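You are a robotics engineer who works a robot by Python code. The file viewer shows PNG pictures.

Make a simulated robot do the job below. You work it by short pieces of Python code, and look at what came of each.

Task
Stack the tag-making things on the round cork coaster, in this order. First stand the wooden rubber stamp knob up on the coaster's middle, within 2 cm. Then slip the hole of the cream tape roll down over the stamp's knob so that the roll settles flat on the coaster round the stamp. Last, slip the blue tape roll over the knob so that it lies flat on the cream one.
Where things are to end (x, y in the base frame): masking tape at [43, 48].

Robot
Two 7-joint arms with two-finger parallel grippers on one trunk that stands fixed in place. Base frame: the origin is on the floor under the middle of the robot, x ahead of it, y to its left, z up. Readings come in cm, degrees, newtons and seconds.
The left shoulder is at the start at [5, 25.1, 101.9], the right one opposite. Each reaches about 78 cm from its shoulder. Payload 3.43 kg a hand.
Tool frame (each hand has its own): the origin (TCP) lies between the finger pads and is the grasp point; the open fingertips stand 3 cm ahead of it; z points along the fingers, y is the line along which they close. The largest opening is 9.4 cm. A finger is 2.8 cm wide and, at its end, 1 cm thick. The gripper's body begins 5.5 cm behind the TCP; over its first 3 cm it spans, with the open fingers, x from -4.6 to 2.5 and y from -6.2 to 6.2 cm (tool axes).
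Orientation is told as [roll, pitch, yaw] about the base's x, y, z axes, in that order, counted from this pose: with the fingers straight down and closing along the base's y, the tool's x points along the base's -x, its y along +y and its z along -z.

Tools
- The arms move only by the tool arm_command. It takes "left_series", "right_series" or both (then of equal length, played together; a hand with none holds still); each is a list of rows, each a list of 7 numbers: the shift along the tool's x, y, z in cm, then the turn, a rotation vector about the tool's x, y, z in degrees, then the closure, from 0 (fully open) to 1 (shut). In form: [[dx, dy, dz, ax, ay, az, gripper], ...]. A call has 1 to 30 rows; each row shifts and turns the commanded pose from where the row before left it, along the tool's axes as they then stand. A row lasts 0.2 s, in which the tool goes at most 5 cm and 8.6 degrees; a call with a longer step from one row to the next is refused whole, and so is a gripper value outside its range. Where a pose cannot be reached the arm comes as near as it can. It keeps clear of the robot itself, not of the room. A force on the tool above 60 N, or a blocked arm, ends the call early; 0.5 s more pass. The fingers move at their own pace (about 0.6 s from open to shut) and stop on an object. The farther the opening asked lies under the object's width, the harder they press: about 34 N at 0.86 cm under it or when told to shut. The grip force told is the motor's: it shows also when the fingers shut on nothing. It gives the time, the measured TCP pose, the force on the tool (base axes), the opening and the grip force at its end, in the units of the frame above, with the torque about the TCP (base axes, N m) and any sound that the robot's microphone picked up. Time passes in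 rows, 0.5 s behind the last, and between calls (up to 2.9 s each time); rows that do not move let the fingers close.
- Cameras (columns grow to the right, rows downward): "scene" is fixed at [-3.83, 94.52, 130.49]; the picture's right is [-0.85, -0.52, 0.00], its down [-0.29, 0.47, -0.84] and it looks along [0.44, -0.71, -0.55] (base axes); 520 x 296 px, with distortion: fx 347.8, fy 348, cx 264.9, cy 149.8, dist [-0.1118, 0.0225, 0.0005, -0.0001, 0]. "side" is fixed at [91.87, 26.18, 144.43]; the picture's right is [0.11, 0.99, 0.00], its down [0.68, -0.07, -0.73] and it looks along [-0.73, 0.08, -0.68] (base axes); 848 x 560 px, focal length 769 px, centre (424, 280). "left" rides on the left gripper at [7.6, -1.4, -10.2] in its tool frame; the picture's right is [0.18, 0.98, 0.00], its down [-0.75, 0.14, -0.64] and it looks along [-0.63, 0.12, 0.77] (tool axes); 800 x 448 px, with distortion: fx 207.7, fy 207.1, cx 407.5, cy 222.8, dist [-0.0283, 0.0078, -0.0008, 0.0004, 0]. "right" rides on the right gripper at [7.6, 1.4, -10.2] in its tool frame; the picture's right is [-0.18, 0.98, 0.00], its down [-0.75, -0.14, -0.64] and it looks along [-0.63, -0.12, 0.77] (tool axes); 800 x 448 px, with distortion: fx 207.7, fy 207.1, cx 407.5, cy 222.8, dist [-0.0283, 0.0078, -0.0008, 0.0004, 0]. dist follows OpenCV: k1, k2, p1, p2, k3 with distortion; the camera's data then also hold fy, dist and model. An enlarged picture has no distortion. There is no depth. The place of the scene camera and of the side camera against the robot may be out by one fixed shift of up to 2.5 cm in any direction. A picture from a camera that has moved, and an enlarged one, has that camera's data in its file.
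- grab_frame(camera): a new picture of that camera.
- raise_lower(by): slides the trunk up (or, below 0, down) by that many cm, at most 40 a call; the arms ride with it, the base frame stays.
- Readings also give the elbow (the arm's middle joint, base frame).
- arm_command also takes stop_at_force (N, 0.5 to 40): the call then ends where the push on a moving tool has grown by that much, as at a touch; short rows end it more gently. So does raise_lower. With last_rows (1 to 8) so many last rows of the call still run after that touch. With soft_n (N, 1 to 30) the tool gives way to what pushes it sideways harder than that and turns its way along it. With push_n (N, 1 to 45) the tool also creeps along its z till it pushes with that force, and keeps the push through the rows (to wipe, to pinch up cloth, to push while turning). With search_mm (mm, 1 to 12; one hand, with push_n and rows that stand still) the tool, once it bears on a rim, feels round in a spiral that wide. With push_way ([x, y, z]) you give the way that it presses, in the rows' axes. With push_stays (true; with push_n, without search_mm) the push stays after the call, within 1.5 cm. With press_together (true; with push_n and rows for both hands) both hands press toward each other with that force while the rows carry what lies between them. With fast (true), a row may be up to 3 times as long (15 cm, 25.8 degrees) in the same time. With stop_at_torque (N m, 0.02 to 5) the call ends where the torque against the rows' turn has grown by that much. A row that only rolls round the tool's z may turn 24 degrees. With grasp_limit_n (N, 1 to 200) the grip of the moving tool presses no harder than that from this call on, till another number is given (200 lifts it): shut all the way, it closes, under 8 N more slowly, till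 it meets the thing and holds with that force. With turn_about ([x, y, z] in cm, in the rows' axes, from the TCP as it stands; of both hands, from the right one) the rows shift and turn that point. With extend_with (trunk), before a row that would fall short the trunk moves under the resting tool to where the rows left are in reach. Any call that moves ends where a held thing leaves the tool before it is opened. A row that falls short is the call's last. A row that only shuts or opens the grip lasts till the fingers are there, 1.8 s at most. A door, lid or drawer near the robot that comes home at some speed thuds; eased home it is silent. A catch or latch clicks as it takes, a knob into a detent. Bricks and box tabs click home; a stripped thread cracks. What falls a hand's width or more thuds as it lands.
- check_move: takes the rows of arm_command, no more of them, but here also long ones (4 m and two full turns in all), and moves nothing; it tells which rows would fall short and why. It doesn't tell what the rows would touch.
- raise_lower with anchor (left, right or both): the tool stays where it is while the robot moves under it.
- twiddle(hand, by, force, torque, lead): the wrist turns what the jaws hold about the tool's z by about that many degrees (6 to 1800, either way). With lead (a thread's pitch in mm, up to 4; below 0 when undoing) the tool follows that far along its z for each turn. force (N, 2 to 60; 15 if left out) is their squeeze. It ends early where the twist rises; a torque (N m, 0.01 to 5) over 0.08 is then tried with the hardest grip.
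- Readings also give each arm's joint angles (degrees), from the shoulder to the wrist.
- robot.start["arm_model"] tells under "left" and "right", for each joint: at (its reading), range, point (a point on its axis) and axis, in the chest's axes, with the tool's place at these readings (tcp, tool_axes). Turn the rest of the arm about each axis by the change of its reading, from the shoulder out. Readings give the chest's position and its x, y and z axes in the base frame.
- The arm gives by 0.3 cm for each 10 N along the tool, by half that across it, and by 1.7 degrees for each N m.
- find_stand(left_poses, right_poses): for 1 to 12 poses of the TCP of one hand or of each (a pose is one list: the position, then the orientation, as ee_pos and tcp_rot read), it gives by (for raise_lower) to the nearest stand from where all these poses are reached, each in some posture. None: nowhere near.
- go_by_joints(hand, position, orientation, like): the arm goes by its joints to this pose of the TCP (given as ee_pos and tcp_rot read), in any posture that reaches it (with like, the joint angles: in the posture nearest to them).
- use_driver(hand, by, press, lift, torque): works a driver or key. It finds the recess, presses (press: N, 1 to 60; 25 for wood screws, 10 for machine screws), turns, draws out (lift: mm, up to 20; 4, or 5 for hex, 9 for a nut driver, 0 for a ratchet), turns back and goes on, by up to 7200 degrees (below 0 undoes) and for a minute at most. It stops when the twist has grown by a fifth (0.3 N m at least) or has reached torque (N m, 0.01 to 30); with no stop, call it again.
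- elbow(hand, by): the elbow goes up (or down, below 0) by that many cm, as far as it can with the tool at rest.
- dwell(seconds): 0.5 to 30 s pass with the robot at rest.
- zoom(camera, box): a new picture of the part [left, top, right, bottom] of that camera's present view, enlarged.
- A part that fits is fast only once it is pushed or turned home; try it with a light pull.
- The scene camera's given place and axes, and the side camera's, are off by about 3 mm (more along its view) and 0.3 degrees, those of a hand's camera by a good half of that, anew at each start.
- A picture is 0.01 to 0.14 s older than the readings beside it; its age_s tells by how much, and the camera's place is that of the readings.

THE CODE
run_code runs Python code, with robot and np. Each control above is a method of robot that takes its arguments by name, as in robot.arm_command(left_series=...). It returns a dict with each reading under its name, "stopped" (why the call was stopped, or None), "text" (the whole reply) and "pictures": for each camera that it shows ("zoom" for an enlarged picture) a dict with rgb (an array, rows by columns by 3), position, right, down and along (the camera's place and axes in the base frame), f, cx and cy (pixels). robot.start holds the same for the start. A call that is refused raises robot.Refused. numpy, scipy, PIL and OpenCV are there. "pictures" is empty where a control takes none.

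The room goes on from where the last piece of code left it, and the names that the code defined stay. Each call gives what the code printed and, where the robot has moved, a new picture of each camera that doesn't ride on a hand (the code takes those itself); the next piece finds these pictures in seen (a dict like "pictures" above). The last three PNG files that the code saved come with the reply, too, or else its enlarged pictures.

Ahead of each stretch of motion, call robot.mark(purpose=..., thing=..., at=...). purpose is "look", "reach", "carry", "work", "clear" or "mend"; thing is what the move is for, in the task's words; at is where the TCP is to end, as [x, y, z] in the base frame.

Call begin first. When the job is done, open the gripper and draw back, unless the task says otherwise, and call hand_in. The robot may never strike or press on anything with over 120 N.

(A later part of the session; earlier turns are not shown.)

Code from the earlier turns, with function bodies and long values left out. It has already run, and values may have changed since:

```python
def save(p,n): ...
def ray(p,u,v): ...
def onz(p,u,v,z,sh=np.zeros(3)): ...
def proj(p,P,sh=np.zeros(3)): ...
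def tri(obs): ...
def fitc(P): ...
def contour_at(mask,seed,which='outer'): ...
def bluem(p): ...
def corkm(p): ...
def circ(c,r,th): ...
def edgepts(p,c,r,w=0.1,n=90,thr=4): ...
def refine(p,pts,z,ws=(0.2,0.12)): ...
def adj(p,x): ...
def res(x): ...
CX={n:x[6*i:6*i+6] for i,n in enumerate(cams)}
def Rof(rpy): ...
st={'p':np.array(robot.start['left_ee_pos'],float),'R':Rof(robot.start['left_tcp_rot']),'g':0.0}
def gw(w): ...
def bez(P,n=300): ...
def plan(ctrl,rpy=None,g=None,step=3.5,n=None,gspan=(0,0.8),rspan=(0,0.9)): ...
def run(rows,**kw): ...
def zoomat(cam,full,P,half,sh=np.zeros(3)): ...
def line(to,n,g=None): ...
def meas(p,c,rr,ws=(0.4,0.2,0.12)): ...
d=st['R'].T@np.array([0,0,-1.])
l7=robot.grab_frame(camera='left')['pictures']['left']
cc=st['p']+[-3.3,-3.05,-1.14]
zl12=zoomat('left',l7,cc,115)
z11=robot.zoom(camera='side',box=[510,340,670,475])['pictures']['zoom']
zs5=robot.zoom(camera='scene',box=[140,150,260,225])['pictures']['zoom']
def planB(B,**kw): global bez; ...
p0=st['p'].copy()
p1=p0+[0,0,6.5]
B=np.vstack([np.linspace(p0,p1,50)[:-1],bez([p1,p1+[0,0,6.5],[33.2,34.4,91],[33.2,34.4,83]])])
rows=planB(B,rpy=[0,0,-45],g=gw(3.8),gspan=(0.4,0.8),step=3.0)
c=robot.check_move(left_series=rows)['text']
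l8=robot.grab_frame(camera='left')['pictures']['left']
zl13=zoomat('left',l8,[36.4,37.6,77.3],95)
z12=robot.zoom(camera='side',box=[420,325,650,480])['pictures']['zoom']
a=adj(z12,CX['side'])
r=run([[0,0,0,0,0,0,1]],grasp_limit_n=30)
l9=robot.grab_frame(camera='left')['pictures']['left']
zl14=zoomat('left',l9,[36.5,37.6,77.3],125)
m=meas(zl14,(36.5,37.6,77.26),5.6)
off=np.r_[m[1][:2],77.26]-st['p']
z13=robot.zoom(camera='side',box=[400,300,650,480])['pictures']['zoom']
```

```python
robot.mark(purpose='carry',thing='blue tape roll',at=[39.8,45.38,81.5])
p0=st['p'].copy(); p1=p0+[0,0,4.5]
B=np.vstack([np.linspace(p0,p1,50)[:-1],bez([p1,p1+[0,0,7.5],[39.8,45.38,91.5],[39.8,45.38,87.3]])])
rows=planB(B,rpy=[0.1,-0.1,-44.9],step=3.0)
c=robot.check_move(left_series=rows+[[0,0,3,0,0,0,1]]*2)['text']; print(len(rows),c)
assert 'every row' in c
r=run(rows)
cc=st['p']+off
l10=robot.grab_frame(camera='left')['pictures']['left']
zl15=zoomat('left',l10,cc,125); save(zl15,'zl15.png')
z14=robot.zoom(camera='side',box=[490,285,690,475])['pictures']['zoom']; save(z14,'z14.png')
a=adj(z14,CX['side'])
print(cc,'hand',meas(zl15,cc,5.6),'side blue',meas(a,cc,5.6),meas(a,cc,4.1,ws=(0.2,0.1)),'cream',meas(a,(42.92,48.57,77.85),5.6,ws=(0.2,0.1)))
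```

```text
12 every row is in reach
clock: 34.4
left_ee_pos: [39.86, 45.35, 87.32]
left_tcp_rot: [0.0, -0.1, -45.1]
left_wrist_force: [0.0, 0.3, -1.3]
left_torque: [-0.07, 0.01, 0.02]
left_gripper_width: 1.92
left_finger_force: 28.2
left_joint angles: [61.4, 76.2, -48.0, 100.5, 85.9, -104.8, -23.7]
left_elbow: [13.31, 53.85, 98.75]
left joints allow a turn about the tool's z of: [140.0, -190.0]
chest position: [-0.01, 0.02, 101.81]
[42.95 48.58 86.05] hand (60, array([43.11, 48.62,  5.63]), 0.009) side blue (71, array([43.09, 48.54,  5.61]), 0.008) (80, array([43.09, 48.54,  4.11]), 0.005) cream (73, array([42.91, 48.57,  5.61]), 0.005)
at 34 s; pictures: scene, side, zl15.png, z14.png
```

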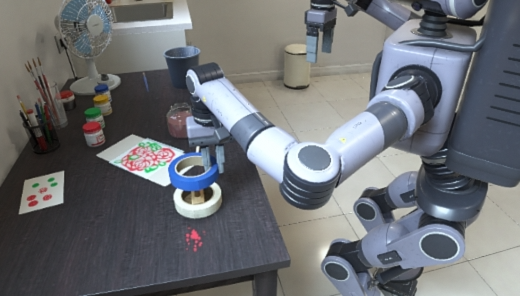

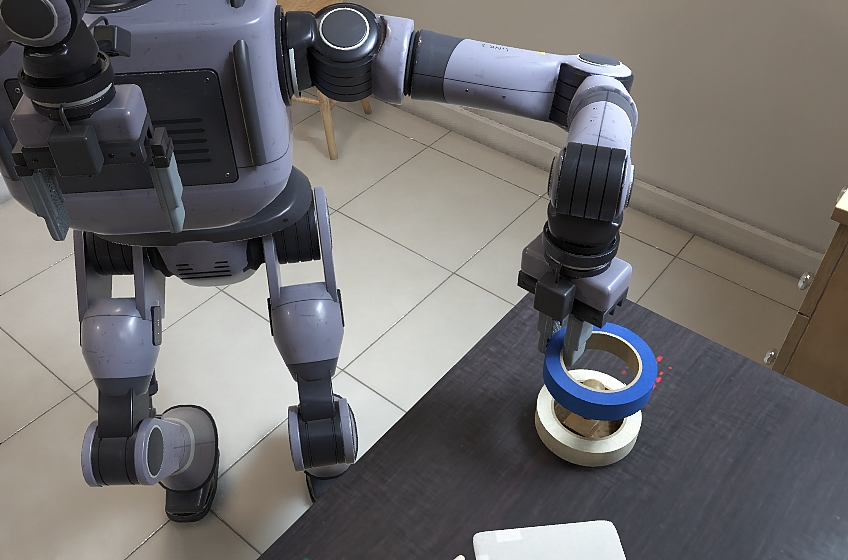

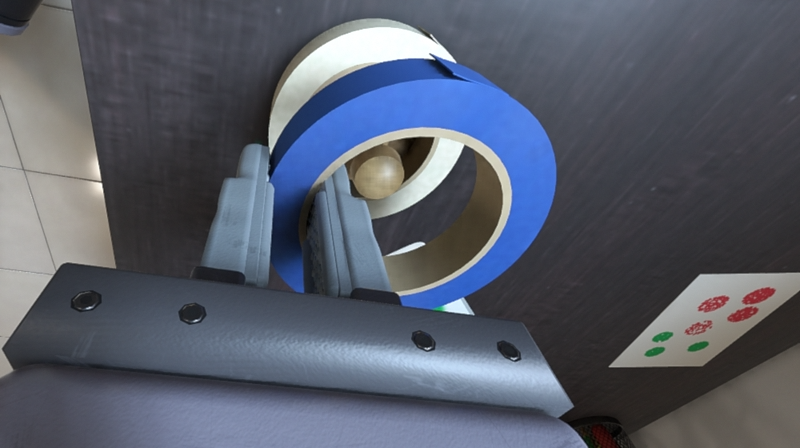

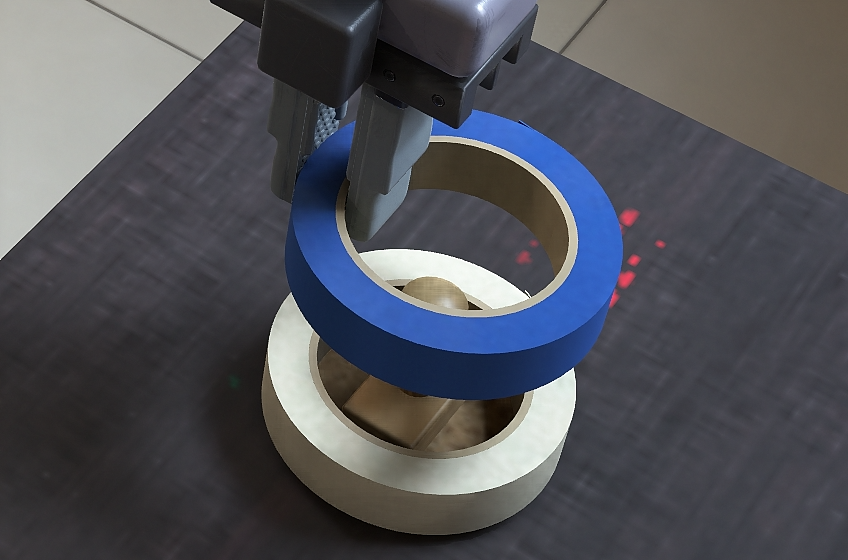

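```python
d=st['R'].T@np.array([-0.015,0,-1.])
rows=[[float(a) for a in d*s]+[0,0,0,1] for s in [0.48]*10+[0.35,0.25,0.2,0.2,0.2,0.2,0.15]]
r=run(rows,stop_at_force=3)
cc=st['p']+off
l11=robot.grab_frame(camera='left')['pictures']['left']
zl16=zoomat('left',l11,cc,125); save(zl16,'zl16.png')
z15=robot.zoom(camera='side',box=[500,320,680,475])['pictures']['zoom']; save(z15,'z15.png')
print(cc,meas(adj(z15,CX['side']),cc,5.6))
```

```text
clock: 38.0
left_ee_pos: [39.68, 45.25, 81.6]
left_tcp_rot: [0.1, -0.1, -45.0]
left_wrist_force: [-0.5, 0.9, 0.8]
left_torque: [-0.03, 0.0, 0.01]
left_gripper_width: 1.92
left_finger_force: 27.7
left_joint angles: [54.0, 77.6, -50.8, 101.8, 83.6, -95.1, -23.6]
left_elbow: [11.96, 53.71, 98.31]
left joints allow a turn about the tool's z of: [140.0, -190.0]
chest position: [-0.02, 0.01, 101.81]
stopped in row 15 (left hand): the force on the tool changed by as much as was asked; the commanded pose now lies on the row's line, as far along as the tool got
[42.77 48.48 80.33] (72, array([42.76, 48.47,  5.62]), 0.006)
at 38 s; pictures: scene, side, zl16.png, z15.png
```

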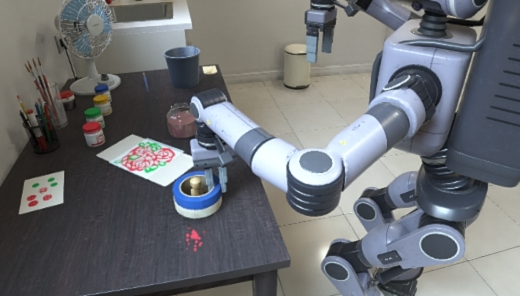

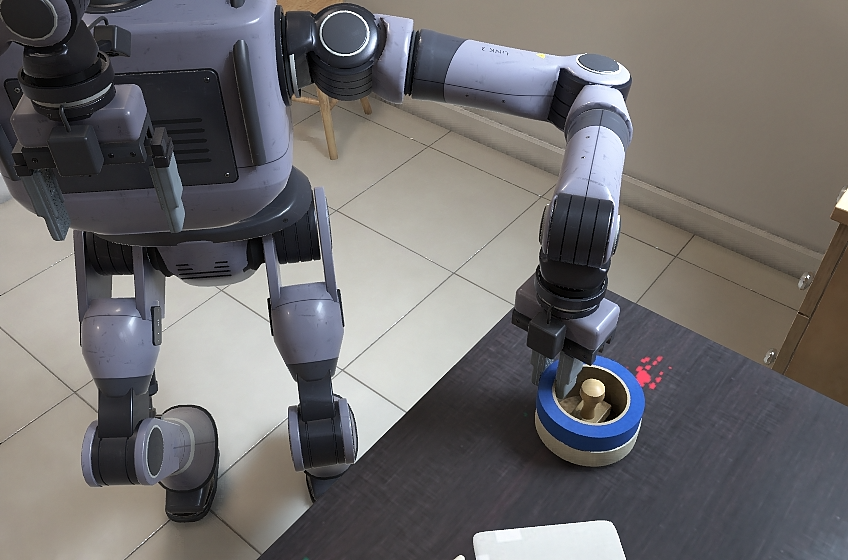

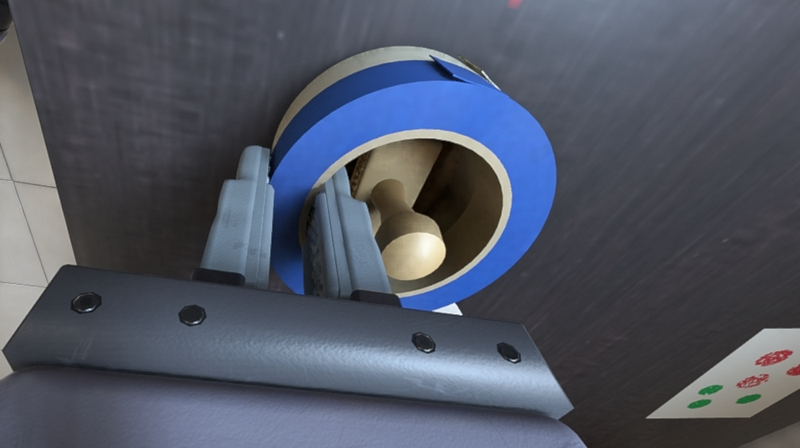

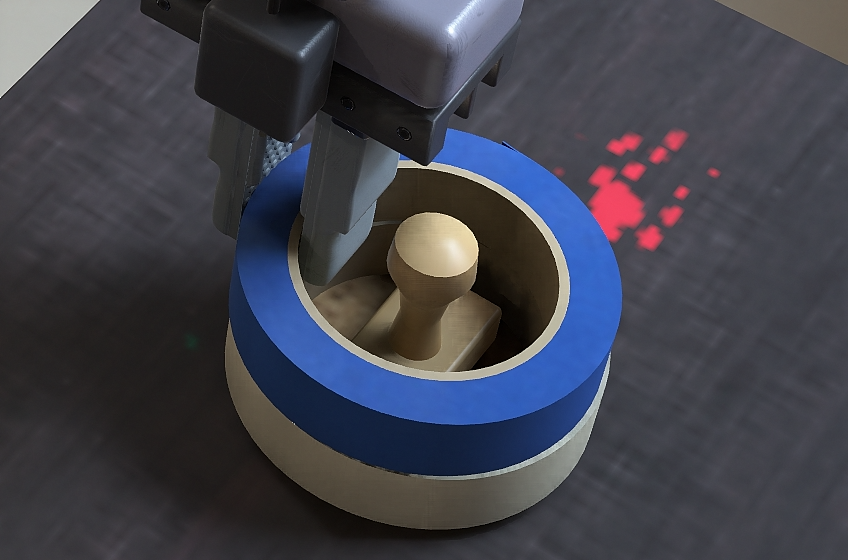

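```python
robot.mark(purpose='clear',thing='blue tape roll',at=[32,41,97])
r=run([[0,0,0,0,0,0,gw(2.9)]])
assert 2.6<r['left_gripper_width']<3.2
p0=st['p'].copy(); p1=p0+[0,0,5.5]
B=np.vstack([np.linspace(p0,p1,50)[:-1],bez([p1,p1+[0,0,6],[32,41,97]])])
rows=planB(B,g=0.0,gspan=(0.4,0.95),step=3.0)
c=robot.check_move(left_series=rows)['text']; print(len(rows),c)
assert 'every row' in c
r=run(rows)
z16=robot.zoom(camera='side',box=[510,340,670,475])['pictures']['zoom']; save(z16,'z16.png')
zs6=robot.zoom(camera='scene',box=[150,160,250,225])['pictures']['zoom']; save(zs6,'zs6.png')
zr2=robot.zoom(camera='right',box=[620,50,790,165])['pictures']['zoom']; save(zr2,'zr2.png')
a=adj(z16,CX['side'])
print('stamp',meas(a,(43.02,48.48,81.66),1.2,ws=(0.2,0.1,0.06)),'blue',meas(a,(42.8,48.5,80.3),5.6))
```

```text
clock: 38.7
left_ee_pos: [39.68, 45.24, 81.6]
left_tcp_rot: [0.1, -0.1, -45.0]
left_wrist_force: [-0.6, 0.5, -0.2]
left_mean force: [-0.14, -0.01, 0.02]
left_torque: [0.0, 0.02, 0.01]
left_gripper_width: 2.87
left_finger_force: 0.1
left_joint angles: [54.0, 77.6, -50.8, 101.8, 83.6, -95.1, -23.6]
left_elbow: [11.96, 53.71, 98.31]
left joints allow a turn about the tool's z of: [140.0, -190.0]
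chest position: [-0.02, 0.01, 101.81]
10 every row is in reach
clock: 41.1
left_ee_pos: [31.97, 40.96, 97.11]
left_tcp_rot: [0.3, -0.2, -44.9]
left_wrist_force: [0.3, 0.3, 0.8]
left_torque: [0.0, 0.01, 0.01]
left_gripper_width: 9.39
left_finger_force: 0.0
left_joint angles: [98.3, 84.1, -69.2, 116.3, 104.4, -115.1, -9.5]
left_elbow: [9.96, 54.68, 103.46]
left joints allow a turn about the tool's z of: [160.0, -180.0]
chest position: [-0.02, 0.01, 101.8]
stamp (88, array([43.02, 48.47,  1.2 ]), 0.004) blue (88, array([42.75, 48.49,  5.61]), 0.004)
at 41 s; pictures: scene, side, z16.png, zs6.png, zr2.png
```

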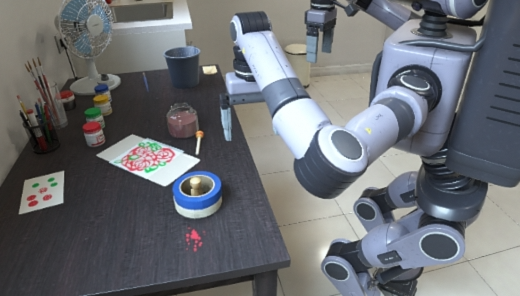

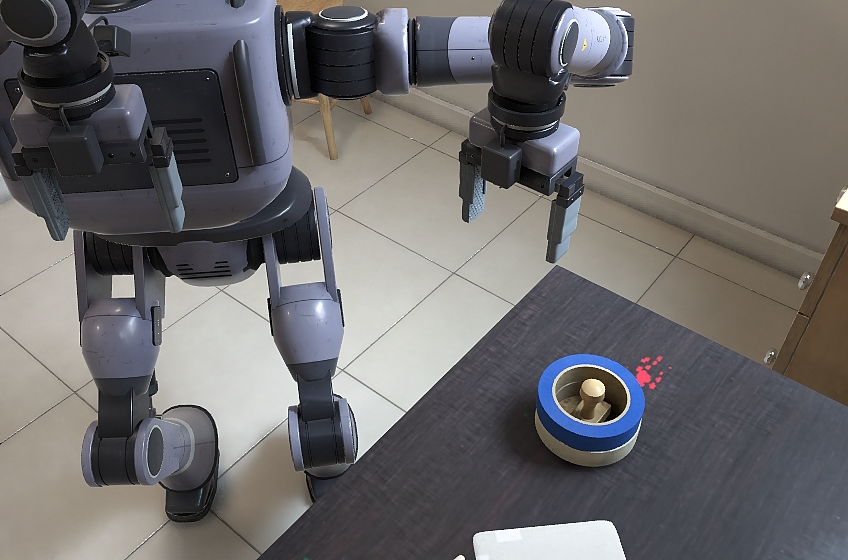

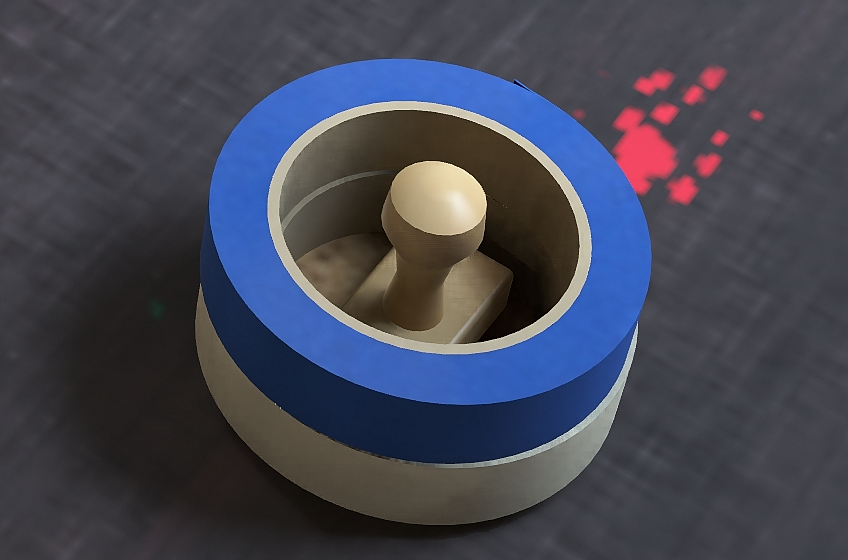

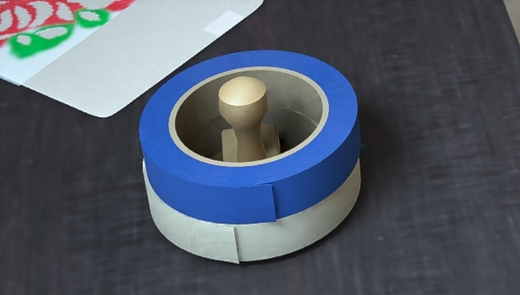

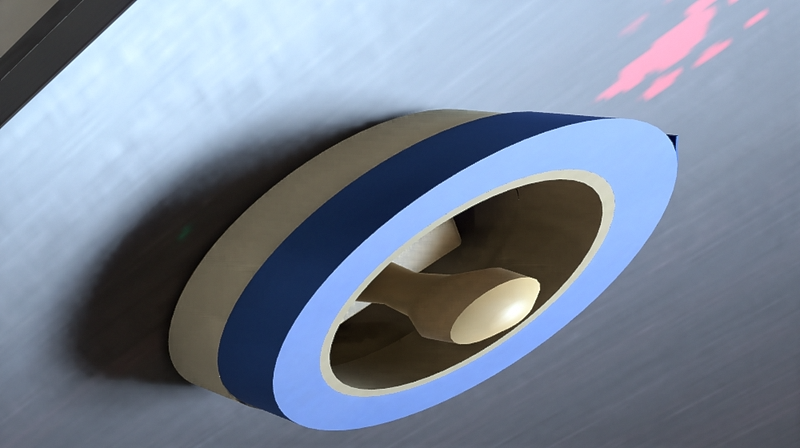

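Request:
hand_in()

```text
Handed in.
```

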